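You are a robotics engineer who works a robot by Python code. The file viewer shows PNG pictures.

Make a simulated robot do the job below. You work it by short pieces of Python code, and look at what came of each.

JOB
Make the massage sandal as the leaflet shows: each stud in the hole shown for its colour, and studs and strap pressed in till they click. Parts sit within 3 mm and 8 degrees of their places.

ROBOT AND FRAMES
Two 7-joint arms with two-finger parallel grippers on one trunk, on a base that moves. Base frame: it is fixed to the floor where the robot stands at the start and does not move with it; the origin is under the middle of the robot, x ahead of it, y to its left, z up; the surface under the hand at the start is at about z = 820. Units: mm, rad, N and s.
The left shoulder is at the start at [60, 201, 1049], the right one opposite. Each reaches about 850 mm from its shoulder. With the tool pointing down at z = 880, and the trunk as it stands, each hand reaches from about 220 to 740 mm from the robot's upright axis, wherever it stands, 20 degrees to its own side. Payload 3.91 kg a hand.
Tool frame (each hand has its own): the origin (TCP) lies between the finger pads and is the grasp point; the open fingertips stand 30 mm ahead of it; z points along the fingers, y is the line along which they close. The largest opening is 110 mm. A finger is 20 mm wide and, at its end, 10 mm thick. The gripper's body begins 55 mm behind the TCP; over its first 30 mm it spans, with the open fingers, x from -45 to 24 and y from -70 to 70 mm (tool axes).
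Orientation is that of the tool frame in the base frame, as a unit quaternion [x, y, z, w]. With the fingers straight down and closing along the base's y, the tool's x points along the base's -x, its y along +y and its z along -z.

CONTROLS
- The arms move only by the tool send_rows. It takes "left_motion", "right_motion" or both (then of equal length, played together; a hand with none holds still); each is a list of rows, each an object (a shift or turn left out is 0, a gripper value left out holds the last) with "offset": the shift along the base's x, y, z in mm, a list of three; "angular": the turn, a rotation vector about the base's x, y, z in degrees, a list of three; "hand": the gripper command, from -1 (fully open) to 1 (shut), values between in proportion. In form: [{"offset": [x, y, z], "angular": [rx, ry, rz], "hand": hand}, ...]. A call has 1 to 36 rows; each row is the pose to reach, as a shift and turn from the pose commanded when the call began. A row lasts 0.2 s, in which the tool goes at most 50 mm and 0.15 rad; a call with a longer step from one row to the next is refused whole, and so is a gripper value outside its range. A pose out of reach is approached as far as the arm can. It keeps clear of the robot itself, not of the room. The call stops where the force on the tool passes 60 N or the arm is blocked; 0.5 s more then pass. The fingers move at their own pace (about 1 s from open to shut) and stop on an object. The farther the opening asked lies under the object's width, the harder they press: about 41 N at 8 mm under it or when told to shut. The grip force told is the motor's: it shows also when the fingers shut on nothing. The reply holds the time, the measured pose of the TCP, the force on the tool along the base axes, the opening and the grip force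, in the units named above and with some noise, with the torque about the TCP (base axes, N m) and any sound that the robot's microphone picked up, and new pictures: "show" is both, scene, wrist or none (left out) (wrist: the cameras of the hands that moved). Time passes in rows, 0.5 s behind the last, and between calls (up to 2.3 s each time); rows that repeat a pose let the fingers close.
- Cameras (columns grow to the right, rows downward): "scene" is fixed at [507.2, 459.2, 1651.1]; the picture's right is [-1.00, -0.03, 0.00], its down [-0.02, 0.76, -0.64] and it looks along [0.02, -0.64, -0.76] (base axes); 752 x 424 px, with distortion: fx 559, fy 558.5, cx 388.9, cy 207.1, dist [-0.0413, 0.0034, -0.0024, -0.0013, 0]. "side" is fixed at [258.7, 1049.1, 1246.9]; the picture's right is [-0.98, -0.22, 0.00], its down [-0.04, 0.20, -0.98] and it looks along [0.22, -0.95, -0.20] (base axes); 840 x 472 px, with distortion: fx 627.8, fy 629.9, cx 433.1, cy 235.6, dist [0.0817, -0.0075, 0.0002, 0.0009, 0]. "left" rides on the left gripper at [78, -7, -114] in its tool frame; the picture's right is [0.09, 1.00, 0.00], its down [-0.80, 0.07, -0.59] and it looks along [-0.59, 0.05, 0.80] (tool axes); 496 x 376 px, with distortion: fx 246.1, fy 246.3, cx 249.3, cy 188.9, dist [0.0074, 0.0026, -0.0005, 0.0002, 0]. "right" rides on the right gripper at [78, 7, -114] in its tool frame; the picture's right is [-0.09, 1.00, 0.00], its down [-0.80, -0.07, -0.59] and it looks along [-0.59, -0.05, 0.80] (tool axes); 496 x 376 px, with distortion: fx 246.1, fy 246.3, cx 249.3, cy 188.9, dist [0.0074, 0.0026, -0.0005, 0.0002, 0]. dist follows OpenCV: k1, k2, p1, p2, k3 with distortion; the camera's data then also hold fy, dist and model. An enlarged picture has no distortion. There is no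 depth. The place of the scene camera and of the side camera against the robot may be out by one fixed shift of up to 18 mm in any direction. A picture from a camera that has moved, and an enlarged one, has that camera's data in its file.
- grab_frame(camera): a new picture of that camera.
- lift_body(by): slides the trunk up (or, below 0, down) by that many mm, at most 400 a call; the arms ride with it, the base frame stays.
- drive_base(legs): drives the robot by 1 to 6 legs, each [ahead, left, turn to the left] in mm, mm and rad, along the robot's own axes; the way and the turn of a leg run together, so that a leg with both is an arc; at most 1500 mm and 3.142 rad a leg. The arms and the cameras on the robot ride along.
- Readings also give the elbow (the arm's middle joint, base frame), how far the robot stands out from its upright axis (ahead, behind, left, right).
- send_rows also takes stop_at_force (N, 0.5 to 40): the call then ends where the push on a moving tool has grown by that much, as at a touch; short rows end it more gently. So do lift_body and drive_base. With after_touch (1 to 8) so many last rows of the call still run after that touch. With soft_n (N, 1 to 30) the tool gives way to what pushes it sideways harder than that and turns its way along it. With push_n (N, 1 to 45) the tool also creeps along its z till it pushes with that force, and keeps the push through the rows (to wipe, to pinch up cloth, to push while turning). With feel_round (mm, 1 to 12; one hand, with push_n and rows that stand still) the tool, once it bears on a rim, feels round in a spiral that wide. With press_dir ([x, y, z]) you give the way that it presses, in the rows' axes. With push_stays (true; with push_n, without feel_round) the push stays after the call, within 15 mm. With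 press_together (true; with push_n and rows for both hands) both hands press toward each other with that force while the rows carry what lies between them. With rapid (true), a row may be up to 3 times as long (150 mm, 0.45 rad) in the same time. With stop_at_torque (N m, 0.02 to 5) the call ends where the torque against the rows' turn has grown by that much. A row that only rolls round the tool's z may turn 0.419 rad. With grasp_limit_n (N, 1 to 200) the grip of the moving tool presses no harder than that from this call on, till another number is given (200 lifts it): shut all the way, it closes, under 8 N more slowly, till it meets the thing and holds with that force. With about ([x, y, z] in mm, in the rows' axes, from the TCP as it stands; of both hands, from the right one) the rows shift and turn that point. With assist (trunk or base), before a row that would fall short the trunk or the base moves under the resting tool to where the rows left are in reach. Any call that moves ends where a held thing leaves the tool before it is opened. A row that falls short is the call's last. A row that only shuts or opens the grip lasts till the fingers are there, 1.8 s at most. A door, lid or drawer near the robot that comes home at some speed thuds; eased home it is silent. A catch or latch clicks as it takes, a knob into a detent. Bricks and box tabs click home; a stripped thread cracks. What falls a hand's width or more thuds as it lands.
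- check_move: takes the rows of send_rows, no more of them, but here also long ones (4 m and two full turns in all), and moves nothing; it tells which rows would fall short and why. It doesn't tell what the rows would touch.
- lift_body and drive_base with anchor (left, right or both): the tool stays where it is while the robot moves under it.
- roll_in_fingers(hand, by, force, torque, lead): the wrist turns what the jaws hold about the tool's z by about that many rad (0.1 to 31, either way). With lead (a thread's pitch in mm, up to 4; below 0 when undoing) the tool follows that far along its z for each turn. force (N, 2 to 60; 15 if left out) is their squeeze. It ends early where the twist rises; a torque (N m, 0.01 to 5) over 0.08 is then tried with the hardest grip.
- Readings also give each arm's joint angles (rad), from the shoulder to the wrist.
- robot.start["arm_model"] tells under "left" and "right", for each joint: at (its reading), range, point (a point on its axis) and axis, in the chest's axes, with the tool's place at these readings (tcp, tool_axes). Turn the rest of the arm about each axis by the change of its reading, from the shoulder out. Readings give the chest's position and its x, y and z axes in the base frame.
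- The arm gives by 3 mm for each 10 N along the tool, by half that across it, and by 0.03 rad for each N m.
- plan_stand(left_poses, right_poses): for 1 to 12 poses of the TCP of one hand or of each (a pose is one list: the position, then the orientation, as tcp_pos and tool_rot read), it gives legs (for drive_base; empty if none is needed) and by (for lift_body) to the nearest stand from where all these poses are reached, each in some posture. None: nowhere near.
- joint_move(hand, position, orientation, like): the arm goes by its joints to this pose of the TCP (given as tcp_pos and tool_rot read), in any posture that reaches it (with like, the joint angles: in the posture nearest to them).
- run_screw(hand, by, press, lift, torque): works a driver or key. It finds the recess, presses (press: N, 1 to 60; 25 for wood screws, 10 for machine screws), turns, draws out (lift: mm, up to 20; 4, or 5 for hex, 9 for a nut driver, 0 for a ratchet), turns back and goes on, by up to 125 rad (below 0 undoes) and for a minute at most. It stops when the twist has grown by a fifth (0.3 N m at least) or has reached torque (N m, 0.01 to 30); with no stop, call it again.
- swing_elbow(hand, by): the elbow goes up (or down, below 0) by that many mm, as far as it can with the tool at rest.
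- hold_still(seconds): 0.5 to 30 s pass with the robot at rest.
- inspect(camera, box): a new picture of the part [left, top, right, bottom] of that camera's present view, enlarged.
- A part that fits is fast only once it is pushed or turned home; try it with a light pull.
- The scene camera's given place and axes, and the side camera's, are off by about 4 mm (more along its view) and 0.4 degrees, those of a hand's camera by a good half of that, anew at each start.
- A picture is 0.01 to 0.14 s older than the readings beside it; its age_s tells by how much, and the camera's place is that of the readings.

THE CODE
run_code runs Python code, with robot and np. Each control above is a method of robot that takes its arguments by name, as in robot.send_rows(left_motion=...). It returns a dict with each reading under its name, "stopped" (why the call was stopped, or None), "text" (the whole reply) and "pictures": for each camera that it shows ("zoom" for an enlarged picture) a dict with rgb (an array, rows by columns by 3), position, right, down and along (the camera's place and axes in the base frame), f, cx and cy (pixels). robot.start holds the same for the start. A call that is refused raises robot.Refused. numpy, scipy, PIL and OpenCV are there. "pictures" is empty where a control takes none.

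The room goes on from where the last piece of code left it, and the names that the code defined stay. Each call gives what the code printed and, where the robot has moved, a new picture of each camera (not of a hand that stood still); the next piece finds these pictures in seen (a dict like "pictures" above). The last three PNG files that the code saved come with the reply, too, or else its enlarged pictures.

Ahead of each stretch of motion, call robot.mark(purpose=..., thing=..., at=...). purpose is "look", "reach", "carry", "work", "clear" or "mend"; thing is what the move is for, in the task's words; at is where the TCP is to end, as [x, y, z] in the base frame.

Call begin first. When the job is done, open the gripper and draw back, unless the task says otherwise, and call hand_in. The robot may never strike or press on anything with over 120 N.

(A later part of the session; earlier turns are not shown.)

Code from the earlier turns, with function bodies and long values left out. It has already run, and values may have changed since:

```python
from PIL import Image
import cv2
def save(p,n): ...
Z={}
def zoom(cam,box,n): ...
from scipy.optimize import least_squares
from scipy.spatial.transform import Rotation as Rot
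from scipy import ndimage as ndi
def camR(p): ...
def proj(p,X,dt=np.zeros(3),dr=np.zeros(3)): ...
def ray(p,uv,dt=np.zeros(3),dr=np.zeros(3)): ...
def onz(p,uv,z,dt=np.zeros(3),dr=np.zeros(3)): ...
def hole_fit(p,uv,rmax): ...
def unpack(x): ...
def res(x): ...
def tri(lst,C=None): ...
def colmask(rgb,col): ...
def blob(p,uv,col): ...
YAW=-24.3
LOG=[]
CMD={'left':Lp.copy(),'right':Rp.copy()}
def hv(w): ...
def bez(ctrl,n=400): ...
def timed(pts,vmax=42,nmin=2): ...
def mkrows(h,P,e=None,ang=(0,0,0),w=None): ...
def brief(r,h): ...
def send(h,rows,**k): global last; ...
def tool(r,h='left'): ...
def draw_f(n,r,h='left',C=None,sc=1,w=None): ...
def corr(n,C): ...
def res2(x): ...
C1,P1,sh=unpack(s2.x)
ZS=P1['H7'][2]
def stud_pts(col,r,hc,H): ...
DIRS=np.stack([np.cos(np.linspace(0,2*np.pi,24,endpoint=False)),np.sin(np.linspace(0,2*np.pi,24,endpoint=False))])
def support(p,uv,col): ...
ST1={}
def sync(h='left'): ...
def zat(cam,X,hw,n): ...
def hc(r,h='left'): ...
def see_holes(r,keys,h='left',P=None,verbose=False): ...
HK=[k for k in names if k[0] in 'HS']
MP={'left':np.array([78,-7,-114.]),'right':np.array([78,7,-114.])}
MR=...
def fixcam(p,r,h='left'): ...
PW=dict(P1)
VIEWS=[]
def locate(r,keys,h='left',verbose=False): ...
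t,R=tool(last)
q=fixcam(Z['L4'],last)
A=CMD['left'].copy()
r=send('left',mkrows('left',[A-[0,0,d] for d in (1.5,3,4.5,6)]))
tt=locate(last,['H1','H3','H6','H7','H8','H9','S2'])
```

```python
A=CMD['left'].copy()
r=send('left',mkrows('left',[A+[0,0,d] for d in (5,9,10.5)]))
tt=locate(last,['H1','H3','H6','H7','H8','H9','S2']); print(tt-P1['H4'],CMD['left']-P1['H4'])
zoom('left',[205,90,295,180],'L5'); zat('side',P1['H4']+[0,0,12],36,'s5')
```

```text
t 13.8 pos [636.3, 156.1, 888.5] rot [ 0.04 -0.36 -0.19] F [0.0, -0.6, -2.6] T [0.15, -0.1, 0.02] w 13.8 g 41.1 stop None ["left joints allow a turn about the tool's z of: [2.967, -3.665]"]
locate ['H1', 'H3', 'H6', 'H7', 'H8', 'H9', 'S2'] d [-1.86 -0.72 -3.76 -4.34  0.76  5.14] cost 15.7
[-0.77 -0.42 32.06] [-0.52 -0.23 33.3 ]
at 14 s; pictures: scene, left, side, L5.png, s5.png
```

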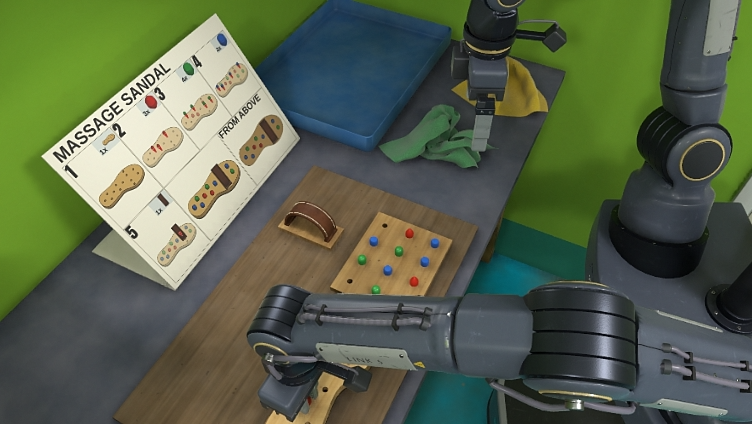

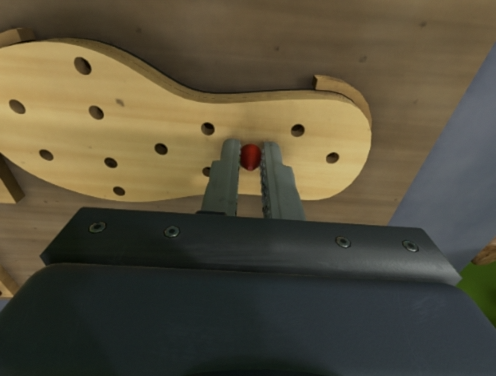

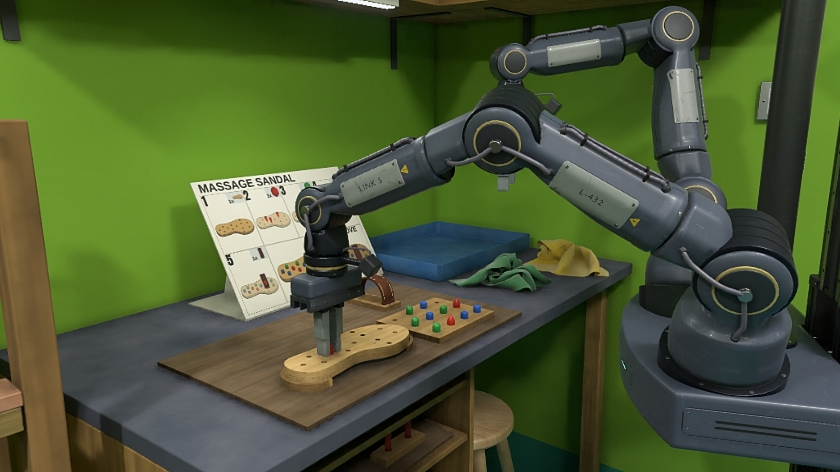

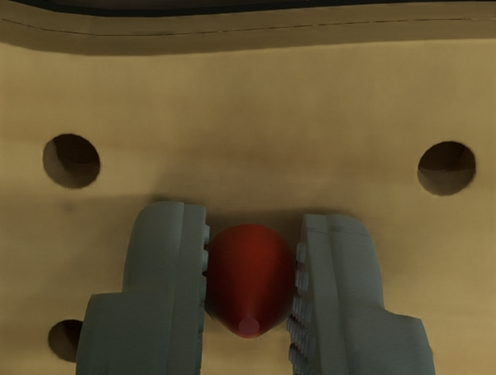

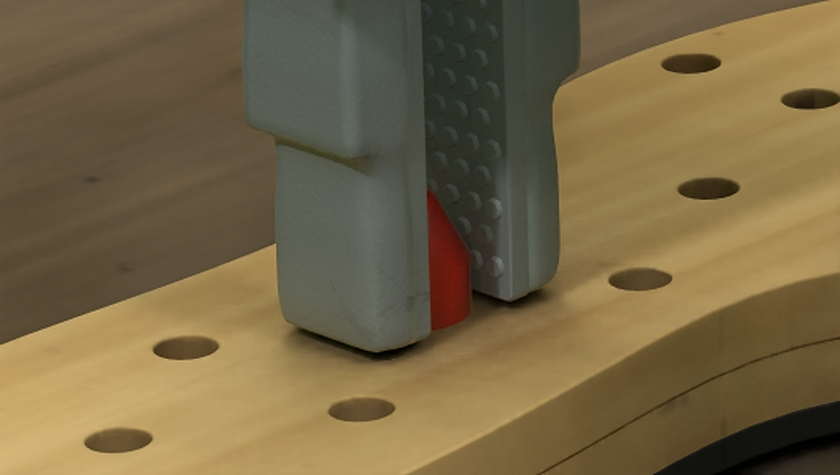

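```python
CMD['left']=np.array([635.47,155.43,888.18])
def release(h,down,thing):
    A=CMD[h]-[0,0,down]
    robot.mark(purpose='clear',thing=thing,at=list(A))
    return send(h,mkrows(h,[A,A],w=[None,20]))
def reach(h,k,thing,dz=31.4):
    A=CMD[h].copy(); T=ST1[k]+[0,0,dz]; zt=ZS+31.7+48
    robot.mark(purpose='reach',thing=thing,at=list(T))
    a=A+[0,0,21]; b=T+[0,0,24]
    pts=np.vstack([np.linspace(A,a,20),bez([a,[a[0],a[1],zt-8],[a[0],a[1],zt],[b[0],b[1],zt],[b[0],b[1],zt-15],b]),np.linspace(b,T,20)])
    P,e=timed(pts,vmax=38,nmin=10)
    rows=mkrows(h,P,w=[None,None,None]+[26]*(len(P)-3))
    c=robot.check_move(**{h+'_motion':rows})['text']
    assert c.startswith('every row'),c
    return send(h,rows)
def stud_in_tool(r,k,h='left',zb=31.7,n='Lg'):
    p=fixcam(zoom(h,[210,120,292,182],n),r,h); t,R=tool(r,h); col=k[0]
    m=ndi.binary_fill_holes(ndi.binary_opening(colmask2(p['rgb'],col),iterations=1)); l,_=ndi.label(m)
    u=proj(p,t+R@[0,0,zb-7]); ids=l[int(u[1])-25:int(u[1])+25,int(u[0])-25:int(u[0])+25]; m=l==np.bincount(ids[ids>0]).argmax()
    ys,xs=np.nonzero(m); sp=(np.stack([xs,ys],1)@DIRS).max(0)+0.5
    sel=np.abs(DIRS[1])>0.6
    g={'R':(7.05,8,18.1),'G':(7.05,9.5,16),'B':(7.05,10.5,12.2)}[col]; pts=stud_pts(col,*g)*[1,1,-1]+[0,0,zb]
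    o=least_squares(lambda x:((proj(p,t+(pts+[x[0],x[1],0])@R.T)@DIRS).max(0)-sp)[sel],[0,0])
    print('stud in tool',o.x,'rms px',round(np.sqrt(np.mean(o.fun**2)),1)); return R@[o.x[0],o.x[1],0]
def colmask2(rgb,col):
    f=ndi.gaussian_filter(rgb.astype(float),(1,1,0)); r,g,b=f[...,0],f[...,1],f[...,2]
    if col=='R': return (r>1.9*g)&(r>15)
    if col=='G': return (g>1.5*r)&(g>1.4*b)&(g>12)
    if col=='B': return (b>1.4*r)&(b>1.2*g)&(b>12)
release('left',3.6,'red stud')
r=reach('left','R3','red stud')
stud_in_tool(r,'R3'); zat('side',ST1['R3']+[0,0,12],36,'s5')
```

```text
t 14.7 pos [636.2, 154.9, 885.4] rot [ 0.04 -0.36 -0.19] F [-0.2, 0.7, 0.5] T [-0.02, 0.03, 0.02] w 20.5 g 0.0 stop None ["left joints allow a turn about the tool's z of: [2.967, -3.665]"]
t 18.0 pos [481.3, -59.3, 870.9] rot [ 0.06 -0.25 -0.19] F [0.1, -0.4, 0.4] T [0.01, 0.01, 0.0] w 26.5 g 0.0 stop None ["left joints allow a turn about the tool's z of: [3.84, -3.491]"]
stud in tool [-0.26 -1.41] rms px 1.6
at 18 s; pictures: scene, left, side, Lg.png, s5.png
```

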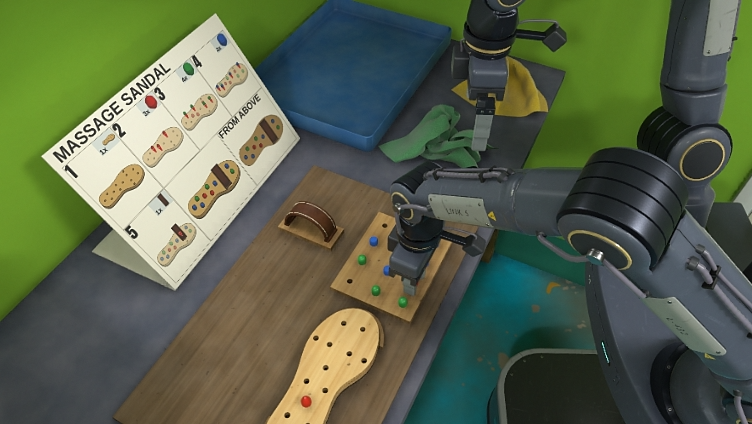

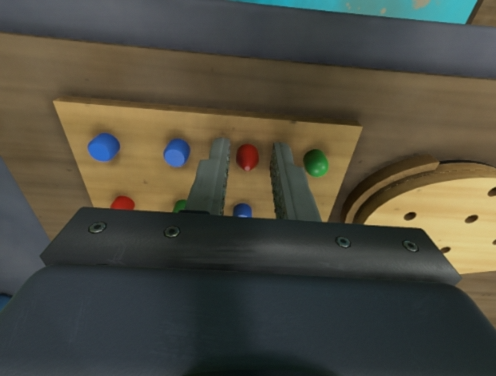

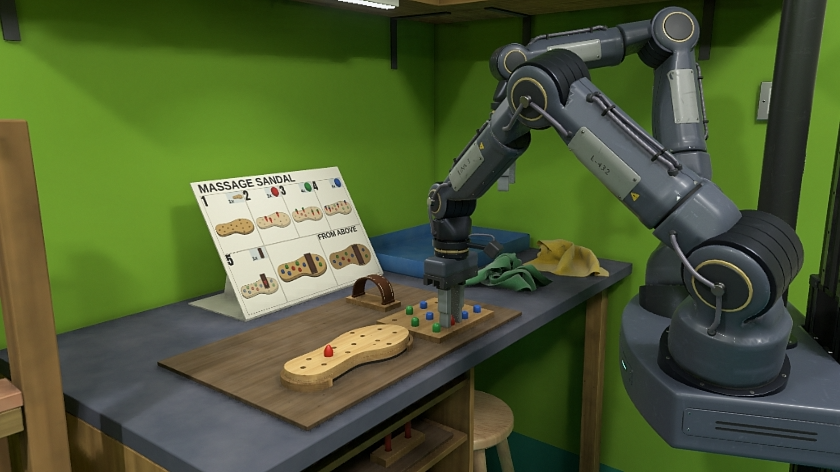

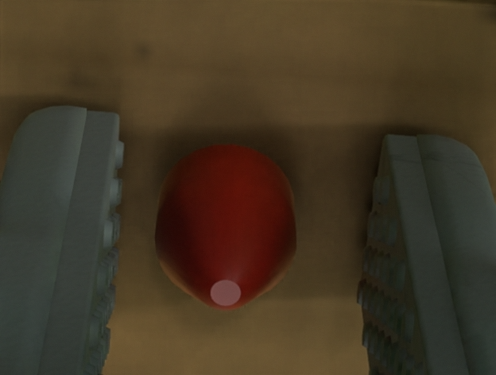

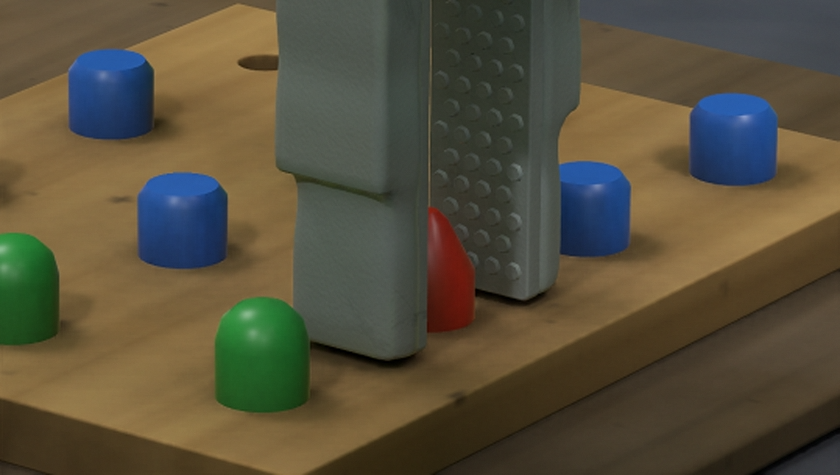

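```python
YC={'left':0.4,'right':0.0}
def grip(h,k):
    t,R=tool(last,h); d=stud_in_tool(last,k,h)-R@[0,YC[h],0]; d[2]=0
    assert np.linalg.norm(d)<4
    r=send(h,mkrows(h,[CMD[h]+d]*2,w=0)); return r
def carry(h,hole,thing,corr=(0,0,0)):
    assert 12<last[h+'_width']<15.5 and last[h+'_grip_force']>30
    A=CMD[h].copy(); T=PW[hole]+[0,0,31.6+15]+np.array(corr); zt=ZS+31.7+62
    robot.mark(purpose='carry',thing=thing,at=list(PW[hole]+[0,0,31.6]))
    a=A+[0,0,26]; b=T+[0,0,16]
    pts=np.vstack([np.linspace(A,a,20),bez([a,[a[0],a[1],zt-12],[a[0],a[1],zt],[b[0],b[1],zt],[b[0],b[1],zt-8],b]),np.linspace(b,T,20)])
    P,e=timed(pts,vmax=36,nmin=11); rows=mkrows(h,P)
    c=robot.check_move(**{h+'_motion':rows})['text']; assert c.startswith('every row'),c
    return send(h,rows)
def locate(r,keys,h='left',verbose=False):
    full=fixcam(robot.grab_frame(camera=h)['pictures'][h],r,h); O=[]
    for k in keys:
        u=proj(full,PW[k]); hw=r[h+'_width']*0.85+38
        if not(12<u[0]<484 and 12<u[1]<198): continue
        if abs(u[0]-250)<hw and u[1]>131: continue
        cx=np.clip(u[0],42,454); cy=np.clip(u[1],32,344)
        p=fixcam(robot.inspect(camera=h,box=[int(cx-41),int(cy-31),int(cx+41),int(cy+31)])['pictures']['zoom'],r,h)
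        rad=4.35 if k[0] in 'HS' else 4.75
        th=np.linspace(0,6.283,40); ring=proj(p,PW[k]+rad*np.stack([np.cos(th),np.sin(th),0*th],1)); uv=proj(p,PW[k])
        e=cv2.fitEllipse(ring.astype(np.float32))
        try: c,ax=hole_fit(p,uv,e[1][1]/2*1.6); c,ax=hole_fit(p,c,e[1][1]/2*1.35)
        except Exception as ex: continue
        ok=np.all(np.abs(np.array(ax)/np.array(e[1])-1)<0.07); c=c+uv-np.array(e[0])
        if verbose: print(k,onz(p,c,PW[k][2])-PW[k],np.array(ax)/np.array(e[1]),ok)
        if ok: O.append(({a:b for a,b in p.items() if a!='rgb'},k,c))
    t=tool(r,h)[0]
    if not O: print('no holes'); return None
    def f(x):
        dr=x[3:]/1000; dt=x[:3]+np.cross(dr,full['position']-t)
        return np.concatenate([(proj(p,PW[k],dt,dr)-c)/1.5 for p,k,c in O]+[(x[:3]-[0,0,-0.8])/[3,3,0.8],x[3:]/[1.5,1.5,5]])
    o=least_squares(f,np.zeros(6),loss='soft_l1'); VIEWS.append((h,r,O))
    print('locate',[k for _,k,_ in O],'d',o.x,'cost',round(o.cost,1)); return t+o.x[:3]
FREE=[k for k in HK if k!='H4']
def aim(h,k,hole):
    tt=locate(last,FREE,h); d=stud_in_tool(last,k,h); zat('side',PW[hole]+[0,0,12],36,'s5'); zoom(h,[190,85,310,185],'L5')
    if tt is None: return None
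    err=tt+d-PW[hole]; print('pin error',err); return err
grip('left','R3'); carry('left','H6','red stud'); err=aim('left','R3','H6')
```

```text
stud in tool [-0.25 -1.4 ] rms px 1.6
t 18.7 pos [481.1, -62.2, 871.4] rot [ 0.06 -0.25 -0.19] F [0.4, 0.5, -0.7] T [0.0, 0.0, 0.0] w 13.5 g 41.0 stop None ["left joints allow a turn about the tool's z of: [3.84, -3.491]"]
t 21.9 pos [612.2, 136.2, 900.5] rot [ 0.06 -0.25 -0.19] F [-0.9, -0.3, -0.5] T [-0.04, -0.01, 0.01] w 13.5 g 40.6 stop None ["left joints allow a turn about the tool's z of: [3.142, -3.665]"]
locate ['H1', 'H10', 'H11', 'H2', 'H3', 'H8', 'H9', 'S1', 'S2'] d [-2.05 -0.64 -0.61  0.53  0.12  0.43] cost 0.7
stud in tool [0.69 0.5 ] rms px 1.5
pin error [-0.39 -0.22 47.2 ]
at 22 s; pictures: scene, left, side, Lg.png, s5.png, L5.png
```

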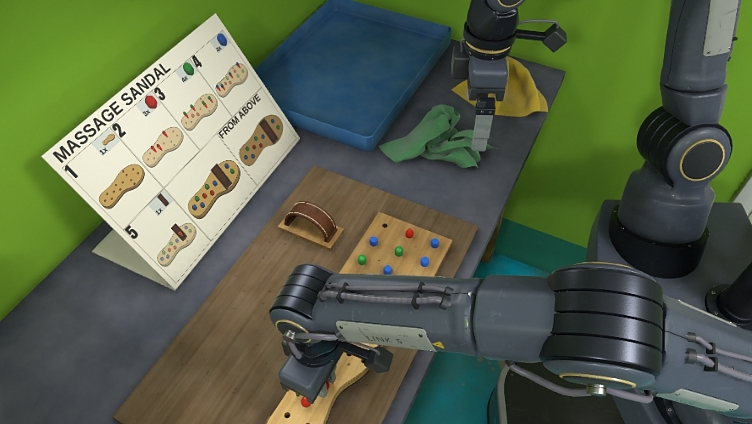

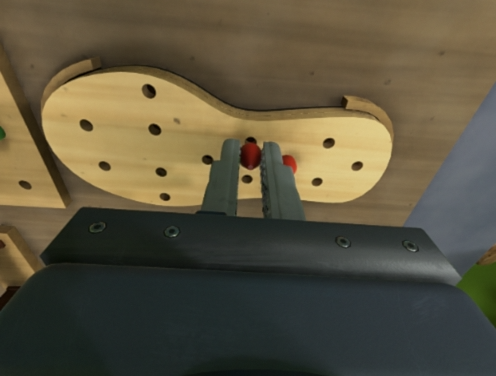

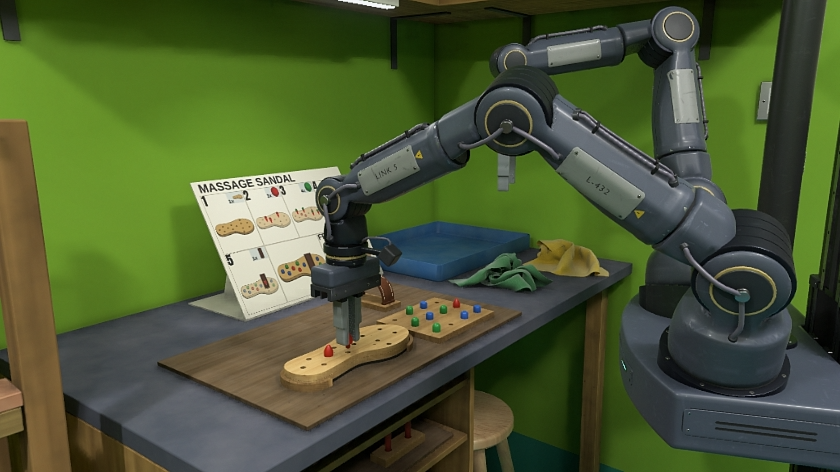

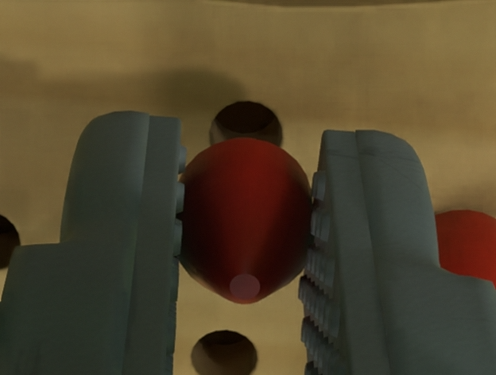

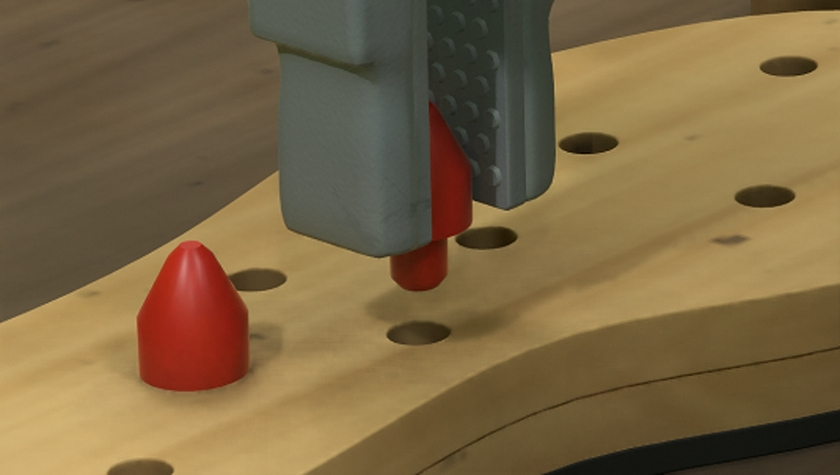

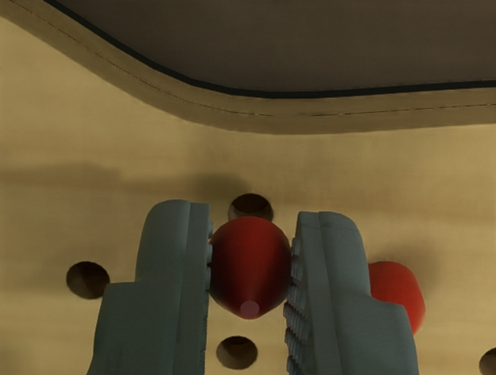

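```python
def press(h,k,hole,err,thing,over=7):
    assert np.linalg.norm(err[:2])<3.5
    A=CMD[h]-[err[0],err[1],0]; z0=ZS+31.6
    robot.mark(purpose='work',thing=thing,at=list(PW[hole]+[0,0,31.6]))
    r=send(h,mkrows(h,[[A[0],A[1],z0+d] for d in (13,10,6.5,3,-0.5,-over*0.55,-over)]),stop_at_force=26)
    return r['stopped'] is None and ('snap' in r['text'] or 'click' in r['text'])
def pull(h,hole,up=2.2):
    A=CMD[h].copy(); z0=ZS+31.6
    if hole in FREE: FREE.remove(hole)
    t0=locate(last,FREE,h)
    r=send(h,mkrows(h,[[A[0],A[1],z0+d] for d in (-1.5,up)]))
    t1=locate(last,FREE,h)
    if t0 is not None and t1 is not None: print('height over sole: pressed',round(t0[2]-ZS,2),'pulled',round(t1[2]-ZS,2))
    zat('side',PW[hole]+[0,0,12],36,'s6'); return r
ok=press('left','R3','H6',err,'red stud'); print(ok); zat('side',PW['H6']+[0,0,12],36,'s5')
if ok: pull('left','H6')
```

```text
t 23.5 pos [610.7, 137.9, 883.8] rot [ 0.15 -0.38 -0.19] F [-2.9, 1.9, 15.0] T [0.04, 0.12, -0.01] w 13.5 g 41.2 stop None ["left joints allow a turn about the tool's z of: [3.142, -3.665]", 'heard: snap']
True
locate ['H1', 'H10', 'H11', 'H2', 'H3', 'H8', 'H9', 'S2'] d [-0.45 -2.13  0.09  0.36  0.    0.65] cost 1.1
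t 24.3 pos [611.3, 136.9, 885.7] rot [ 0.2  -0.16 -0.19] F [0.3, -0.7, -2.6] T [0.06, 0.01, 0.0] w 13.5 g 41.8 stop None ["left joints allow a turn about the tool's z of: [3.142, -3.665]"]
locate ['H1', 'H10', 'H11', 'H2', 'H3', 'H8', 'H9', 'S2'] d [-0.99 -1.16 -1.67 -1.61  0.24  0.96] cost 2.0
height over sole: pressed 31.19 pulled 31.34
at 24 s; pictures: scene, left, side, s5.png, s6.png
```

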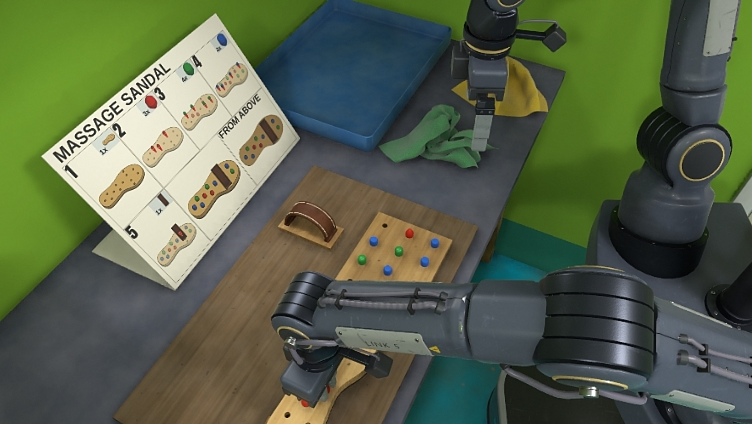

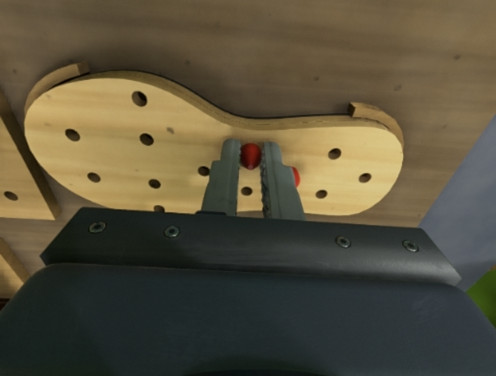

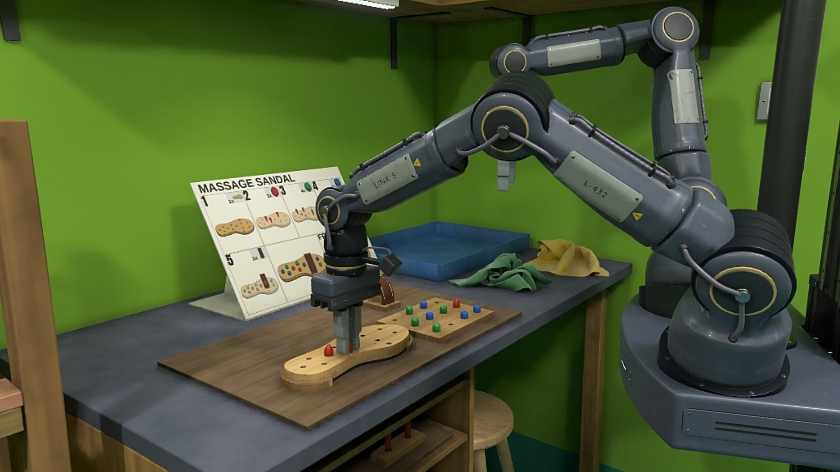

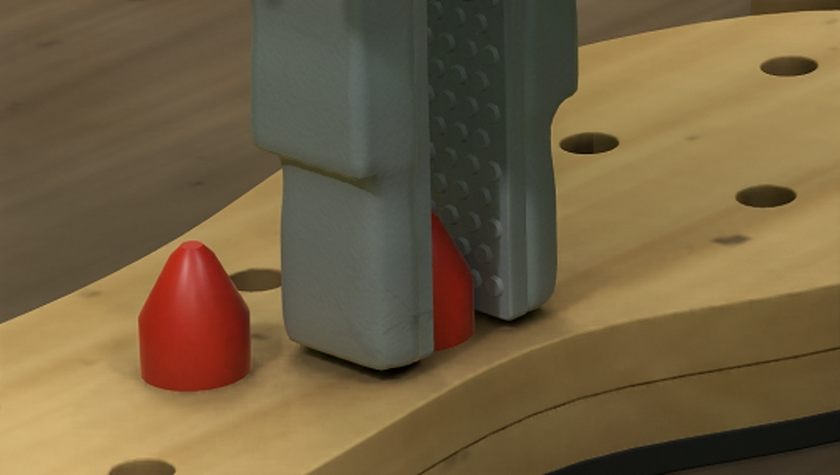

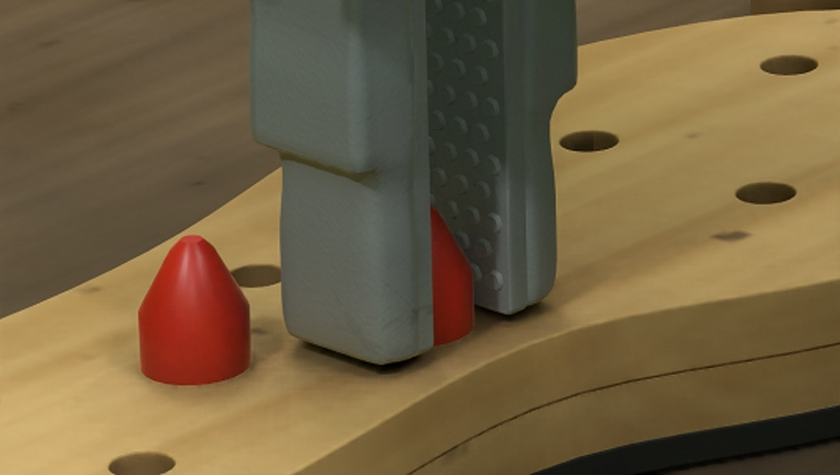

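```python
def reach_rows(h,k,dz=31.6,corr=(-0.4,-1.0,0)):
    A=CMD[h].copy(); T=ST1[k]+[0,0,dz]+np.array(corr); zt=ZS+31.7+48
    a=A+[0,0,21]; b=T+[0,0,24]
    pts=np.vstack([np.linspace(A,a,20),bez([a,[a[0],a[1],zt-8],[a[0],a[1],zt],[b[0],b[1],zt],[b[0],b[1],zt-15],b]),np.linspace(b,T,20)])
    P,e=timed(pts,vmax=38,nmin=10)
    return mkrows(h,P,w=[None,None,None]+[26]*(len(P)-3)),T
def reach(h,k,thing):
    rows,T=reach_rows(h,k); robot.mark(purpose='reach',thing=thing,at=list(T))
    c=robot.check_move(**{h+'_motion':rows})['text']; assert c.startswith('every row'),c
    return send(h,rows)
release('left',1.8,'red stud')
rows,T=reach_rows('left','R2'); n=len(rows)
RW=np.array([470,-335,1085.]); u=np.clip(np.arange(1,n+1)/8,0,1); e=3*u**2-2*u**3
rr=mkrows('right',CMD['right']+np.outer(e,RW-CMD['right']),e,(0,0,YAW))
c=robot.check_move(left_motion=rows,right_motion=rr)['text']; print(c); assert c.startswith('every row')
robot.mark(purpose='reach',thing='red stud',at=list(T))
r=send('left',rows,right_motion=rr); CMD['right']=RW.copy(); brief(r,'right')
grip('left','R2'); carry('left','H8','red stud'); err=aim('left','R2','H8')
```

```text
t 25.4 pos [611.3, 136.7, 886.2] rot [-0.38 -0.15 -0.07] F [0.3, -0.5, 0.2] T [0.0, 0.01, 0.02] w 20.3 g 0.0 stop None ["left joints allow a turn about the tool's z of: [3.142, -3.665]"]
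every row is in reach
t 29.6 pos [488.8, -165.0, 872.4] rot [-0.38 -0.15  0.06] F [1.2, 0.3, -0.6] T [0.05, -0.03, -0.04] w 26.3 g 0.0 stop None ["left joints allow a turn about the tool's z of: [3.665, -2.967]", "right joints allow a turn about the tool's z of: [2.793, -3.491]"]
t 29.6 pos [469.9, -334.6, 1085.0] rot [ 0.14  0.09 -0.05] F [-0.3, -0.4, 1.2] T [0.02, -0.01, -0.01] w 110.1 g 0.1 stop None ["left joints allow a turn about the tool's z of: [3.665, -2.967]", "right joints allow a turn about the tool's z of: [2.793, -3.491]"]
stud in tool [0.38 0.99] rms px 1.5
t 30.6 pos [488.0, -162.2, 871.5] rot [-0.14 -0.09  0.06] F [-0.5, 0.6, 0.4] T [0.01, 0.01, -0.01] w 13.4 g 41.2 stop None ["left joints allow a turn about the tool's z of: [3.665, -2.967]"]
t 33.7 pos [611.7, 62.4, 900.3] rot [-0.14 -0.09 -0.07] F [0.2, -0.6, -0.2] T [0.0, -0.02, -0.02] w 13.4 g 40.7 stop None ["left joints allow a turn about the tool's z of: [3.316, -3.491]"]
locate ['H1', 'H10', 'H11', 'H2', 'H3', 'H5', 'H7', 'H9', 'S2'] d [-1.   -0.24 -1.02  0.42 -0.13  0.82] cost 0.5
stud in tool [0.66 0.72] rms px 13.0
pin error [-0.42  0.14 46.58]
at 34 s; pictures: scene, right, left, side, Lg.png, s5.png, L5.png
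```

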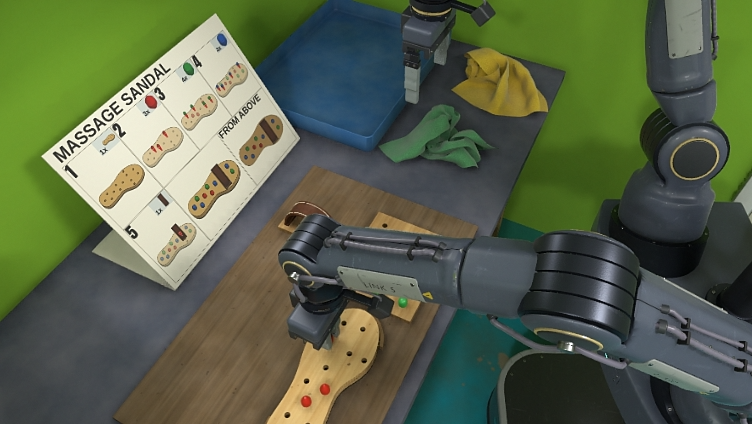

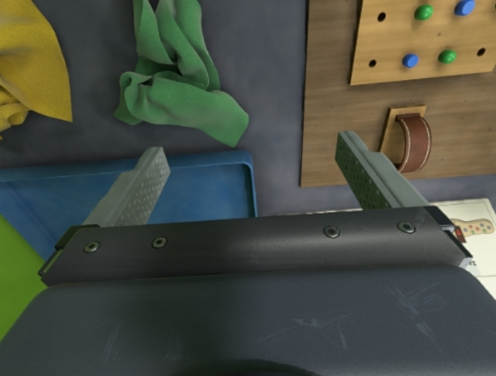

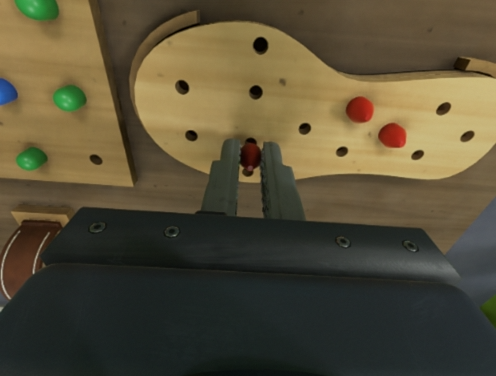

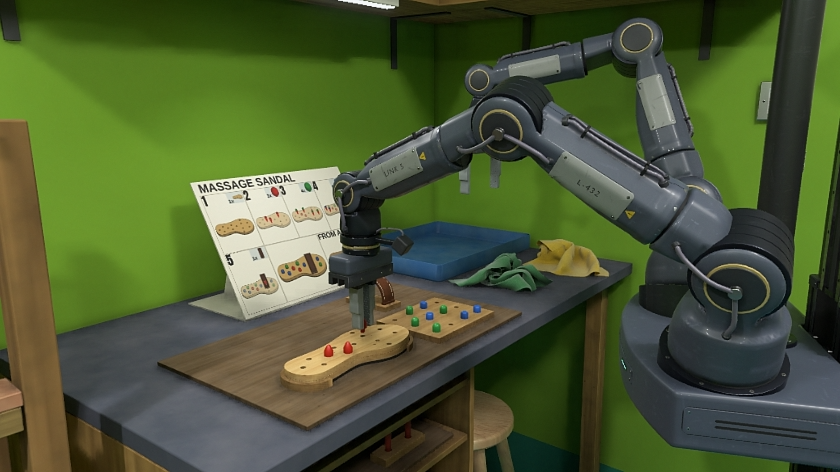

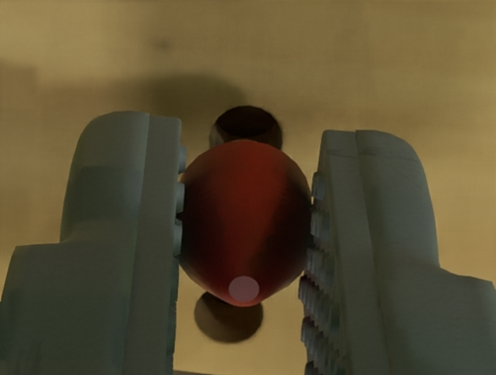

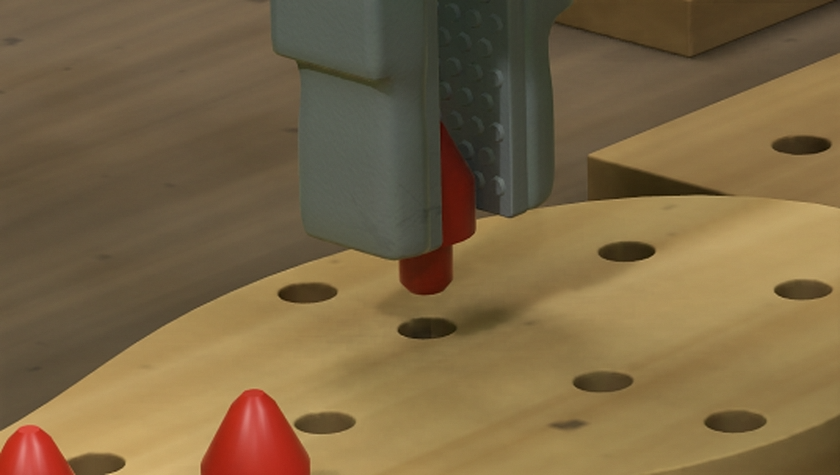

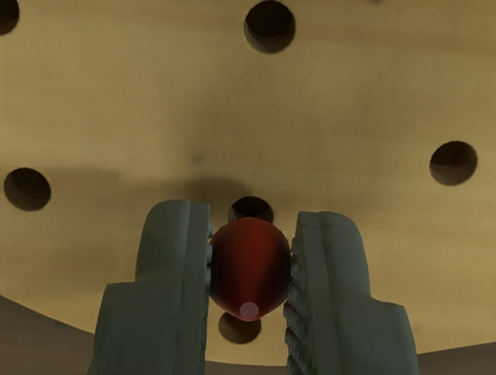

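```python
ok=press('left','R2','H8',np.array([-0.1,0,0]),'red stud'); assert ok
r=pull('left','H8'); assert r['left_force'][2]<-1
release('left',1.8,'red stud')
reach('left','G2','green stud'); grip('left','G2'); carry('left','H2','green stud'); err=aim('left','G2','H2')
```

```text
t 35.4 pos [611.3, 64.0, 884.7] rot [-0.18 -0.31  0.06] F [-2.0, 1.2, 13.7] T [0.04, 0.11, -0.03] w 13.4 g 41.3 stop None ["left joints allow a turn about the tool's z of: [3.316, -3.491]", 'heard: snap']
locate ['H1', 'H10', 'H11', 'H2', 'H3', 'H5', 'H7', 'H9', 'S2'] d [-0.74 -1.48 -0.38  1.1  -0.18 -5.53] cost 1.5
t 36.1 pos [610.5, 62.1, 884.0] rot [-0.14 -0.09 -0.07] F [0.1, -0.2, -1.1] T [0.0, -0.02, 0.01] w 13.4 g 41.0 stop None ["left joints allow a turn about the tool's z of: [3.316, -3.491]"]
locate ['H1', 'H10', 'H11', 'H2', 'H3', 'H5', 'H7', 'H9', 'S2'] d [ 0.16  0.39  0.34  0.76 -0.13  1.18] cost 1.3
height over sole: pressed 31.62 pulled 31.65
t 36.9 pos [610.8, 61.5, 884.6] rot [-0.14 -0.09 -0.07] F [-0.5, 1.1, -0.2] T [0.0, -0.02, 0.01] w 20.6 g 0.0 stop None ["left joints allow a turn about the tool's z of: [3.316, -3.491]"]
t 39.3 pos [544.4, -42.5, 871.9] rot [-0.14 -0.09 -0.07] F [0.0, 0.8, -0.8] T [0.0, 0.02, 0.0] w 26.5 g 0.0 stop None ["left joints allow a turn about the tool's z of: [3.491, -3.316]"]
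stud in tool [0.14 2.67] rms px 1.3
t 40.1 pos [543.9, -40.1, 871.0] rot [-0.02 -0.11 -0.07] F [0.4, 0.1, 0.0] T [0.01, -0.01, 0.03] w 13.1 g 40.7 stop None ["left joints allow a turn about the tool's z of: [3.491, -3.491]"]
t 43.3 pos [660.0, 174.2, 898.5] rot [-0.11  0.02 -0.07] F [-1.0, 0.5, 1.1] T [-0.01, 0.02, 0.01] w 13.1 g 41.0 stop None ["left joints allow a turn about the tool's z of: [2.967, -3.491]"]
locate ['H1', 'H3', 'H5', 'H7', 'H9', 'S1', 'S2'] d [-0.42 -0.03 -0.19  0.25  0.52  1.12] cost 1.2
stud in tool [-0.16  0.89] rms px 2.5
pin error [-0.2  -0.15 45.62]
at 43 s; pictures: scene, left, side, Lg.png, s5.png, L5.png
```

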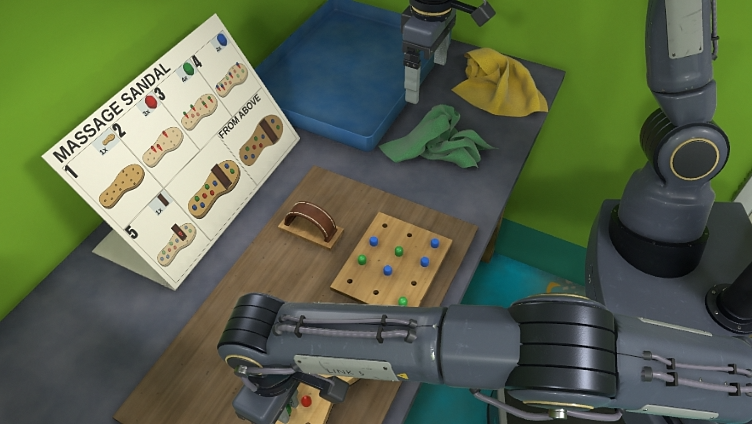

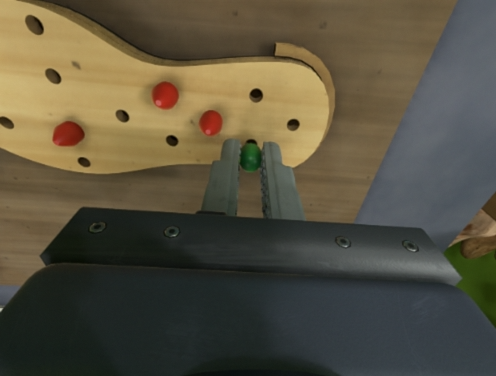

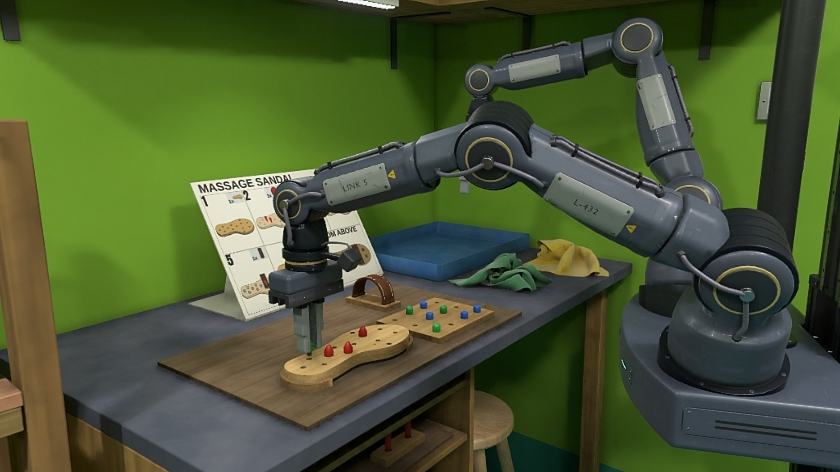

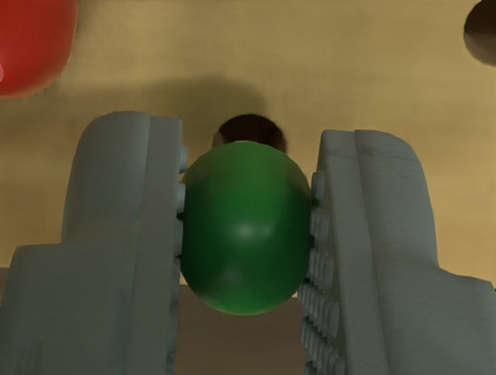

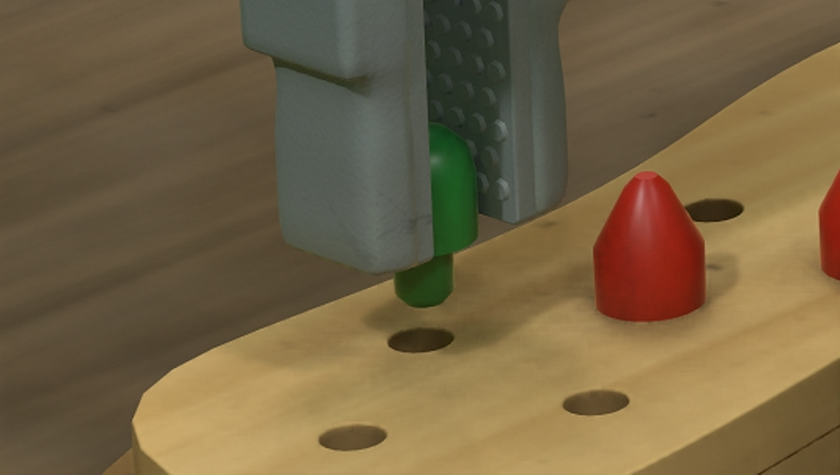

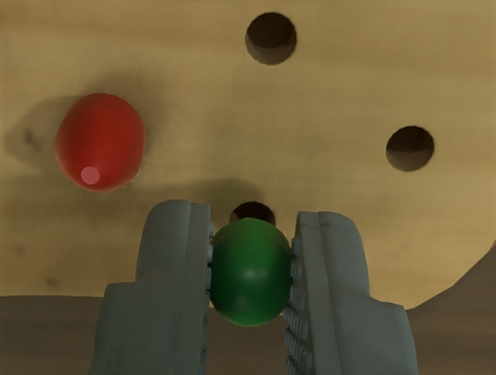

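```python
def reach(h,k,thing,corr=(0,0,0)):
    rows,T=reach_rows(h,k,corr=corr); robot.mark(purpose='reach',thing=thing,at=list(T))
    c=robot.check_move(**{h+'_motion':rows})['text']; assert c.startswith('every row'),c
    return send(h,rows)
NM={'R':'red stud','G':'green stud','B':'blue stud'}
def finish(k,hole,err):
    ok=press('left',k,hole,err,NM[k[0]]); assert ok
    r=pull('left',hole,up=2.8); assert r['left_force'][2]<-0.8
    release('left',2.2,NM[k[0]])
def fetch(k,hole):
    reach('left',k,NM[k[0]]); grip('left',k); carry('left',hole,NM[k[0]],corr=(0.3,0,0)); return aim('left',k,hole)
finish('G2','H2',np.array([-0.55,-0.2,0])); err=fetch('G4','H5')
```

```text
t 45.1 pos [661.3, 175.2, 884.6] rot [-0.16 -0.2   0.06] F [-2.7, 1.7, 12.9] T [0.09, 0.1, 0.01] w 13.1 g 41.0 stop None ["left joints allow a turn about the tool's z of: [2.967, -3.491]", 'heard: snap']
locate ['H3', 'H5', 'H7', 'H9', 'S1', 'S2'] d [-1.16 -0.57 -0.75  0.54  0.67 -0.85] cost 1.8
t 46.0 pos [661.3, 175.1, 886.9] rot [-0.02 -0.11 -0.07] F [0.3, 0.7, -2.2] T [0.09, -0.05, -0.02] w 13.1 g 41.0 stop None ["left joints allow a turn about the tool's z of: [2.967, -3.491]"]
locate ['H1', 'H3', 'H5', 'H7', 'H9', 'S1', 'S2'] d [-1.43 -0.48 -1.87 -0.06  1.12  5.2 ] cost 4.5
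height over sole: pressed 31.15 pulled 32.33
t 46.8 pos [660.1, 174.9, 886.6] rot [-0.02 -0.11 -0.07] F [0.2, 0.3, 0.0] T [0.04, -0.02, -0.01] w 20.1 g 0.0 stop None ["left joints allow a turn about the tool's z of: [2.967, -3.491]"]
t 50.0 pos [498.6, -20.6, 871.0] rot [ 0.02  0.11 -0.05] F [0.8, -0.2, 0.8] T [-0.02, -0.02, -0.01] w 26.0 g 0.1 stop None ["left joints allow a turn about the tool's z of: [3.665, -3.665]"]
stud in tool [0.32 1.11] rms px 1.2
t 51.2 pos [499.5, -19.1, 871.2] rot [-0.25 -0.06 -0.05] F [-0.5, -1.4, 0.7] T [-0.02, 0.01, 0.01] w 13.1 g 41.4 stop None ["left joints allow a turn about the tool's z of: [3.665, -3.665]"]
t 54.1 pos [640.5, 123.0, 898.9] rot [-0.25 -0.06 -0.05] F [-0.3, -0.2, 0.3] T [0.01, 0.0, -0.02] w 13.1 g 40.5 stop None ["left joints allow a turn about the tool's z of: [3.142, -3.491]"]
locate ['H1', 'H10', 'H11', 'H3', 'H7', 'H9', 'S1', 'S2'] d [-0.74  0.83 -0.45  0.19  0.29  0.39] cost 0.6
stud in tool [0.08 1.1 ] rms px 3.5
pin error [ 0.96  1.48 45.75]
at 54 s; pictures: scene, left, side, Lg.png, s5.png, L5.png
```

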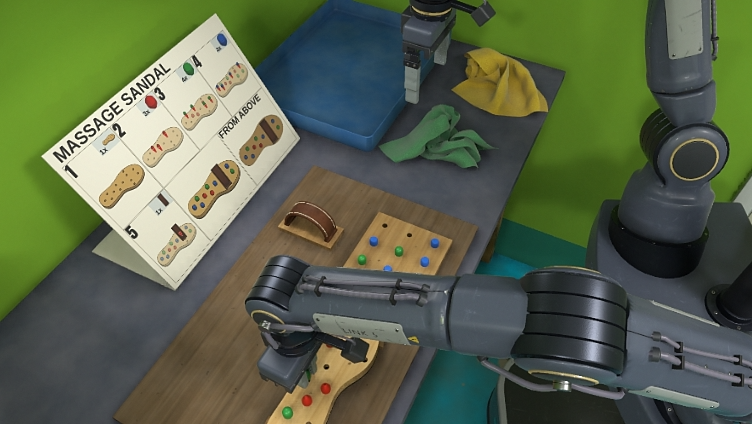

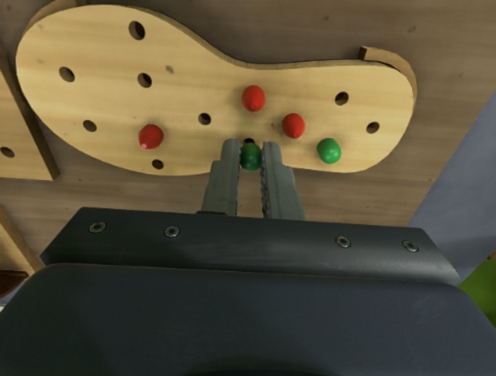

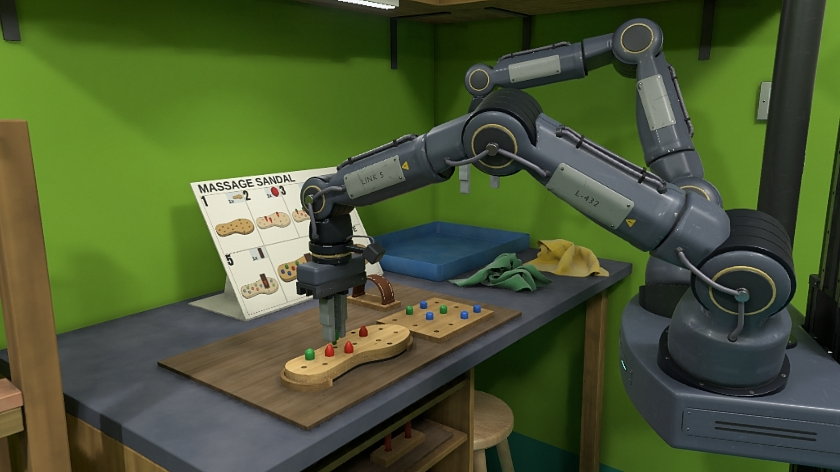

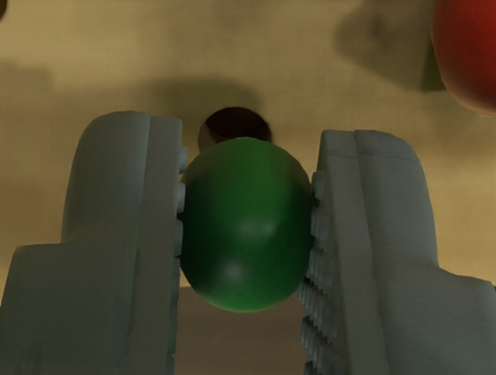

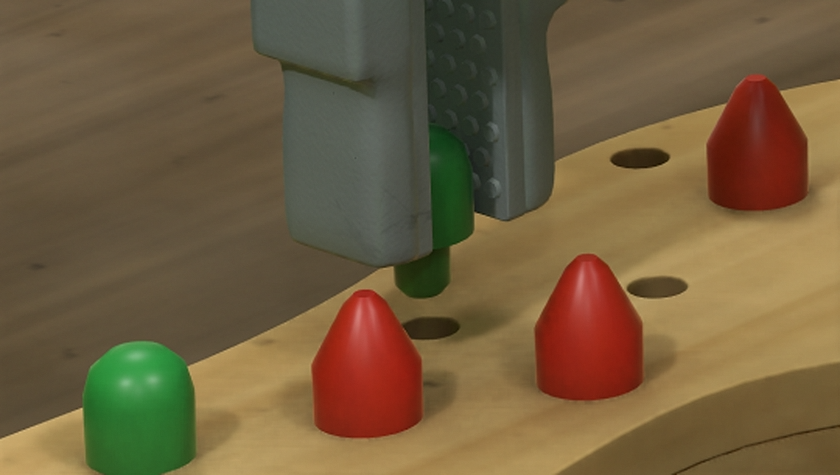

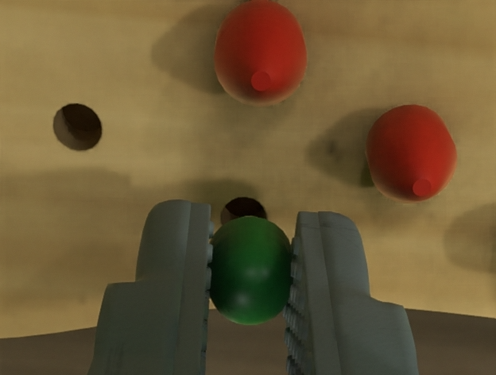

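```python
def aim(h,k,hole):
    tt=locate(last,FREE,h); d=stud_in_tool(last,k,h); R=tool(last,h)[1]; d=R@[(R.T@d)[0],0.55,0]
    zat('side',PW[hole]+[0,0,12],36,'s5'); zoom(h,[190,85,310,185],'L5')
    if tt is None: return None
    err=tt+d-PW[hole]; print('pin error',err); return err
finish('G4','H5',np.array([0.73,0.98,0])); err=fetch('G1','H9')
```

```text
t 55.7 pos [640.4, 122.5, 882.9] rot [-0.27 -0.18 -0.07] F [-2.5, 0.1, 13.3] T [0.07, 0.07, 0.0] w 13.1 g 40.6 stop None ["left joints allow a turn about the tool's z of: [3.142, -3.491]", 'heard: snap']
locate ['H1', 'H10', 'H11', 'H3', 'H7', 'H9', 'S1', 'S2'] d [-0.85  0.2   0.69  0.6   0.19  0.51] cost 1.8
t 56.6 pos [639.3, 122.7, 886.8] rot [-0.14 -0.09 -0.07] F [0.6, 1.0, -2.7] T [0.07, -0.1, 0.01] w 13.1 g 41.2 stop None ["left joints allow a turn about the tool's z of: [3.142, -3.491]"]
locate ['H1', 'H10', 'H11', 'H3', 'H7', 'H9', 'S1', 'S2'] d [ 0.21 -0.14 -2.89 -1.47  1.07  1.89] cost 5.8
height over sole: pressed 30.89 pulled 31.21
t 57.6 pos [639.1, 123.0, 886.6] rot [-0.14 -0.09 -0.19] F [-0.3, 0.5, -0.4] T [0.03, -0.01, -0.02] w 20.4 g 0.1 stop None ["left joints allow a turn about the tool's z of: [3.142, -3.491]"]
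t 60.3 pos [572.3, -103.5, 871.1] rot [-0.14 -0.09 -0.19] F [0.3, -0.2, 1.3] T [-0.02, 0.01, -0.02] w 26.4 g 0.0 stop None ["left joints allow a turn about the tool's z of: [3.491, -3.142]"]
stud in tool [0.77 0.18] rms px 0.9
t 61.3 pos [571.7, -102.6, 871.0] rot [-0.02 -0.11 -0.07] F [-0.2, 0.3, 0.8] T [0.0, -0.03, 0.01] w 13.1 g 41.4 stop None ["left joints allow a turn about the tool's z of: [3.491, -3.142]"]
t 63.9 pos [579.3, 76.2, 900.6] rot [-0.02 -0.11 -0.07] F [0.0, -0.7, 0.2] T [0.01, -0.03, 0.02] w 13.1 g 41.4 stop None ["left joints allow a turn about the tool's z of: [3.316, -3.665]"]
locate ['H1', 'H10', 'H11', 'H3', 'S2'] d [ 0.62 -0.16 -1.56  0.06  0.09 -0.8 ] cost 0.6
stud in tool [-0.35  0.97] rms px 3.0
pin error [ 1.44 -0.92 46.37]
at 64 s; pictures: scene, left, side, Lg.png, s5.png, L5.png
```

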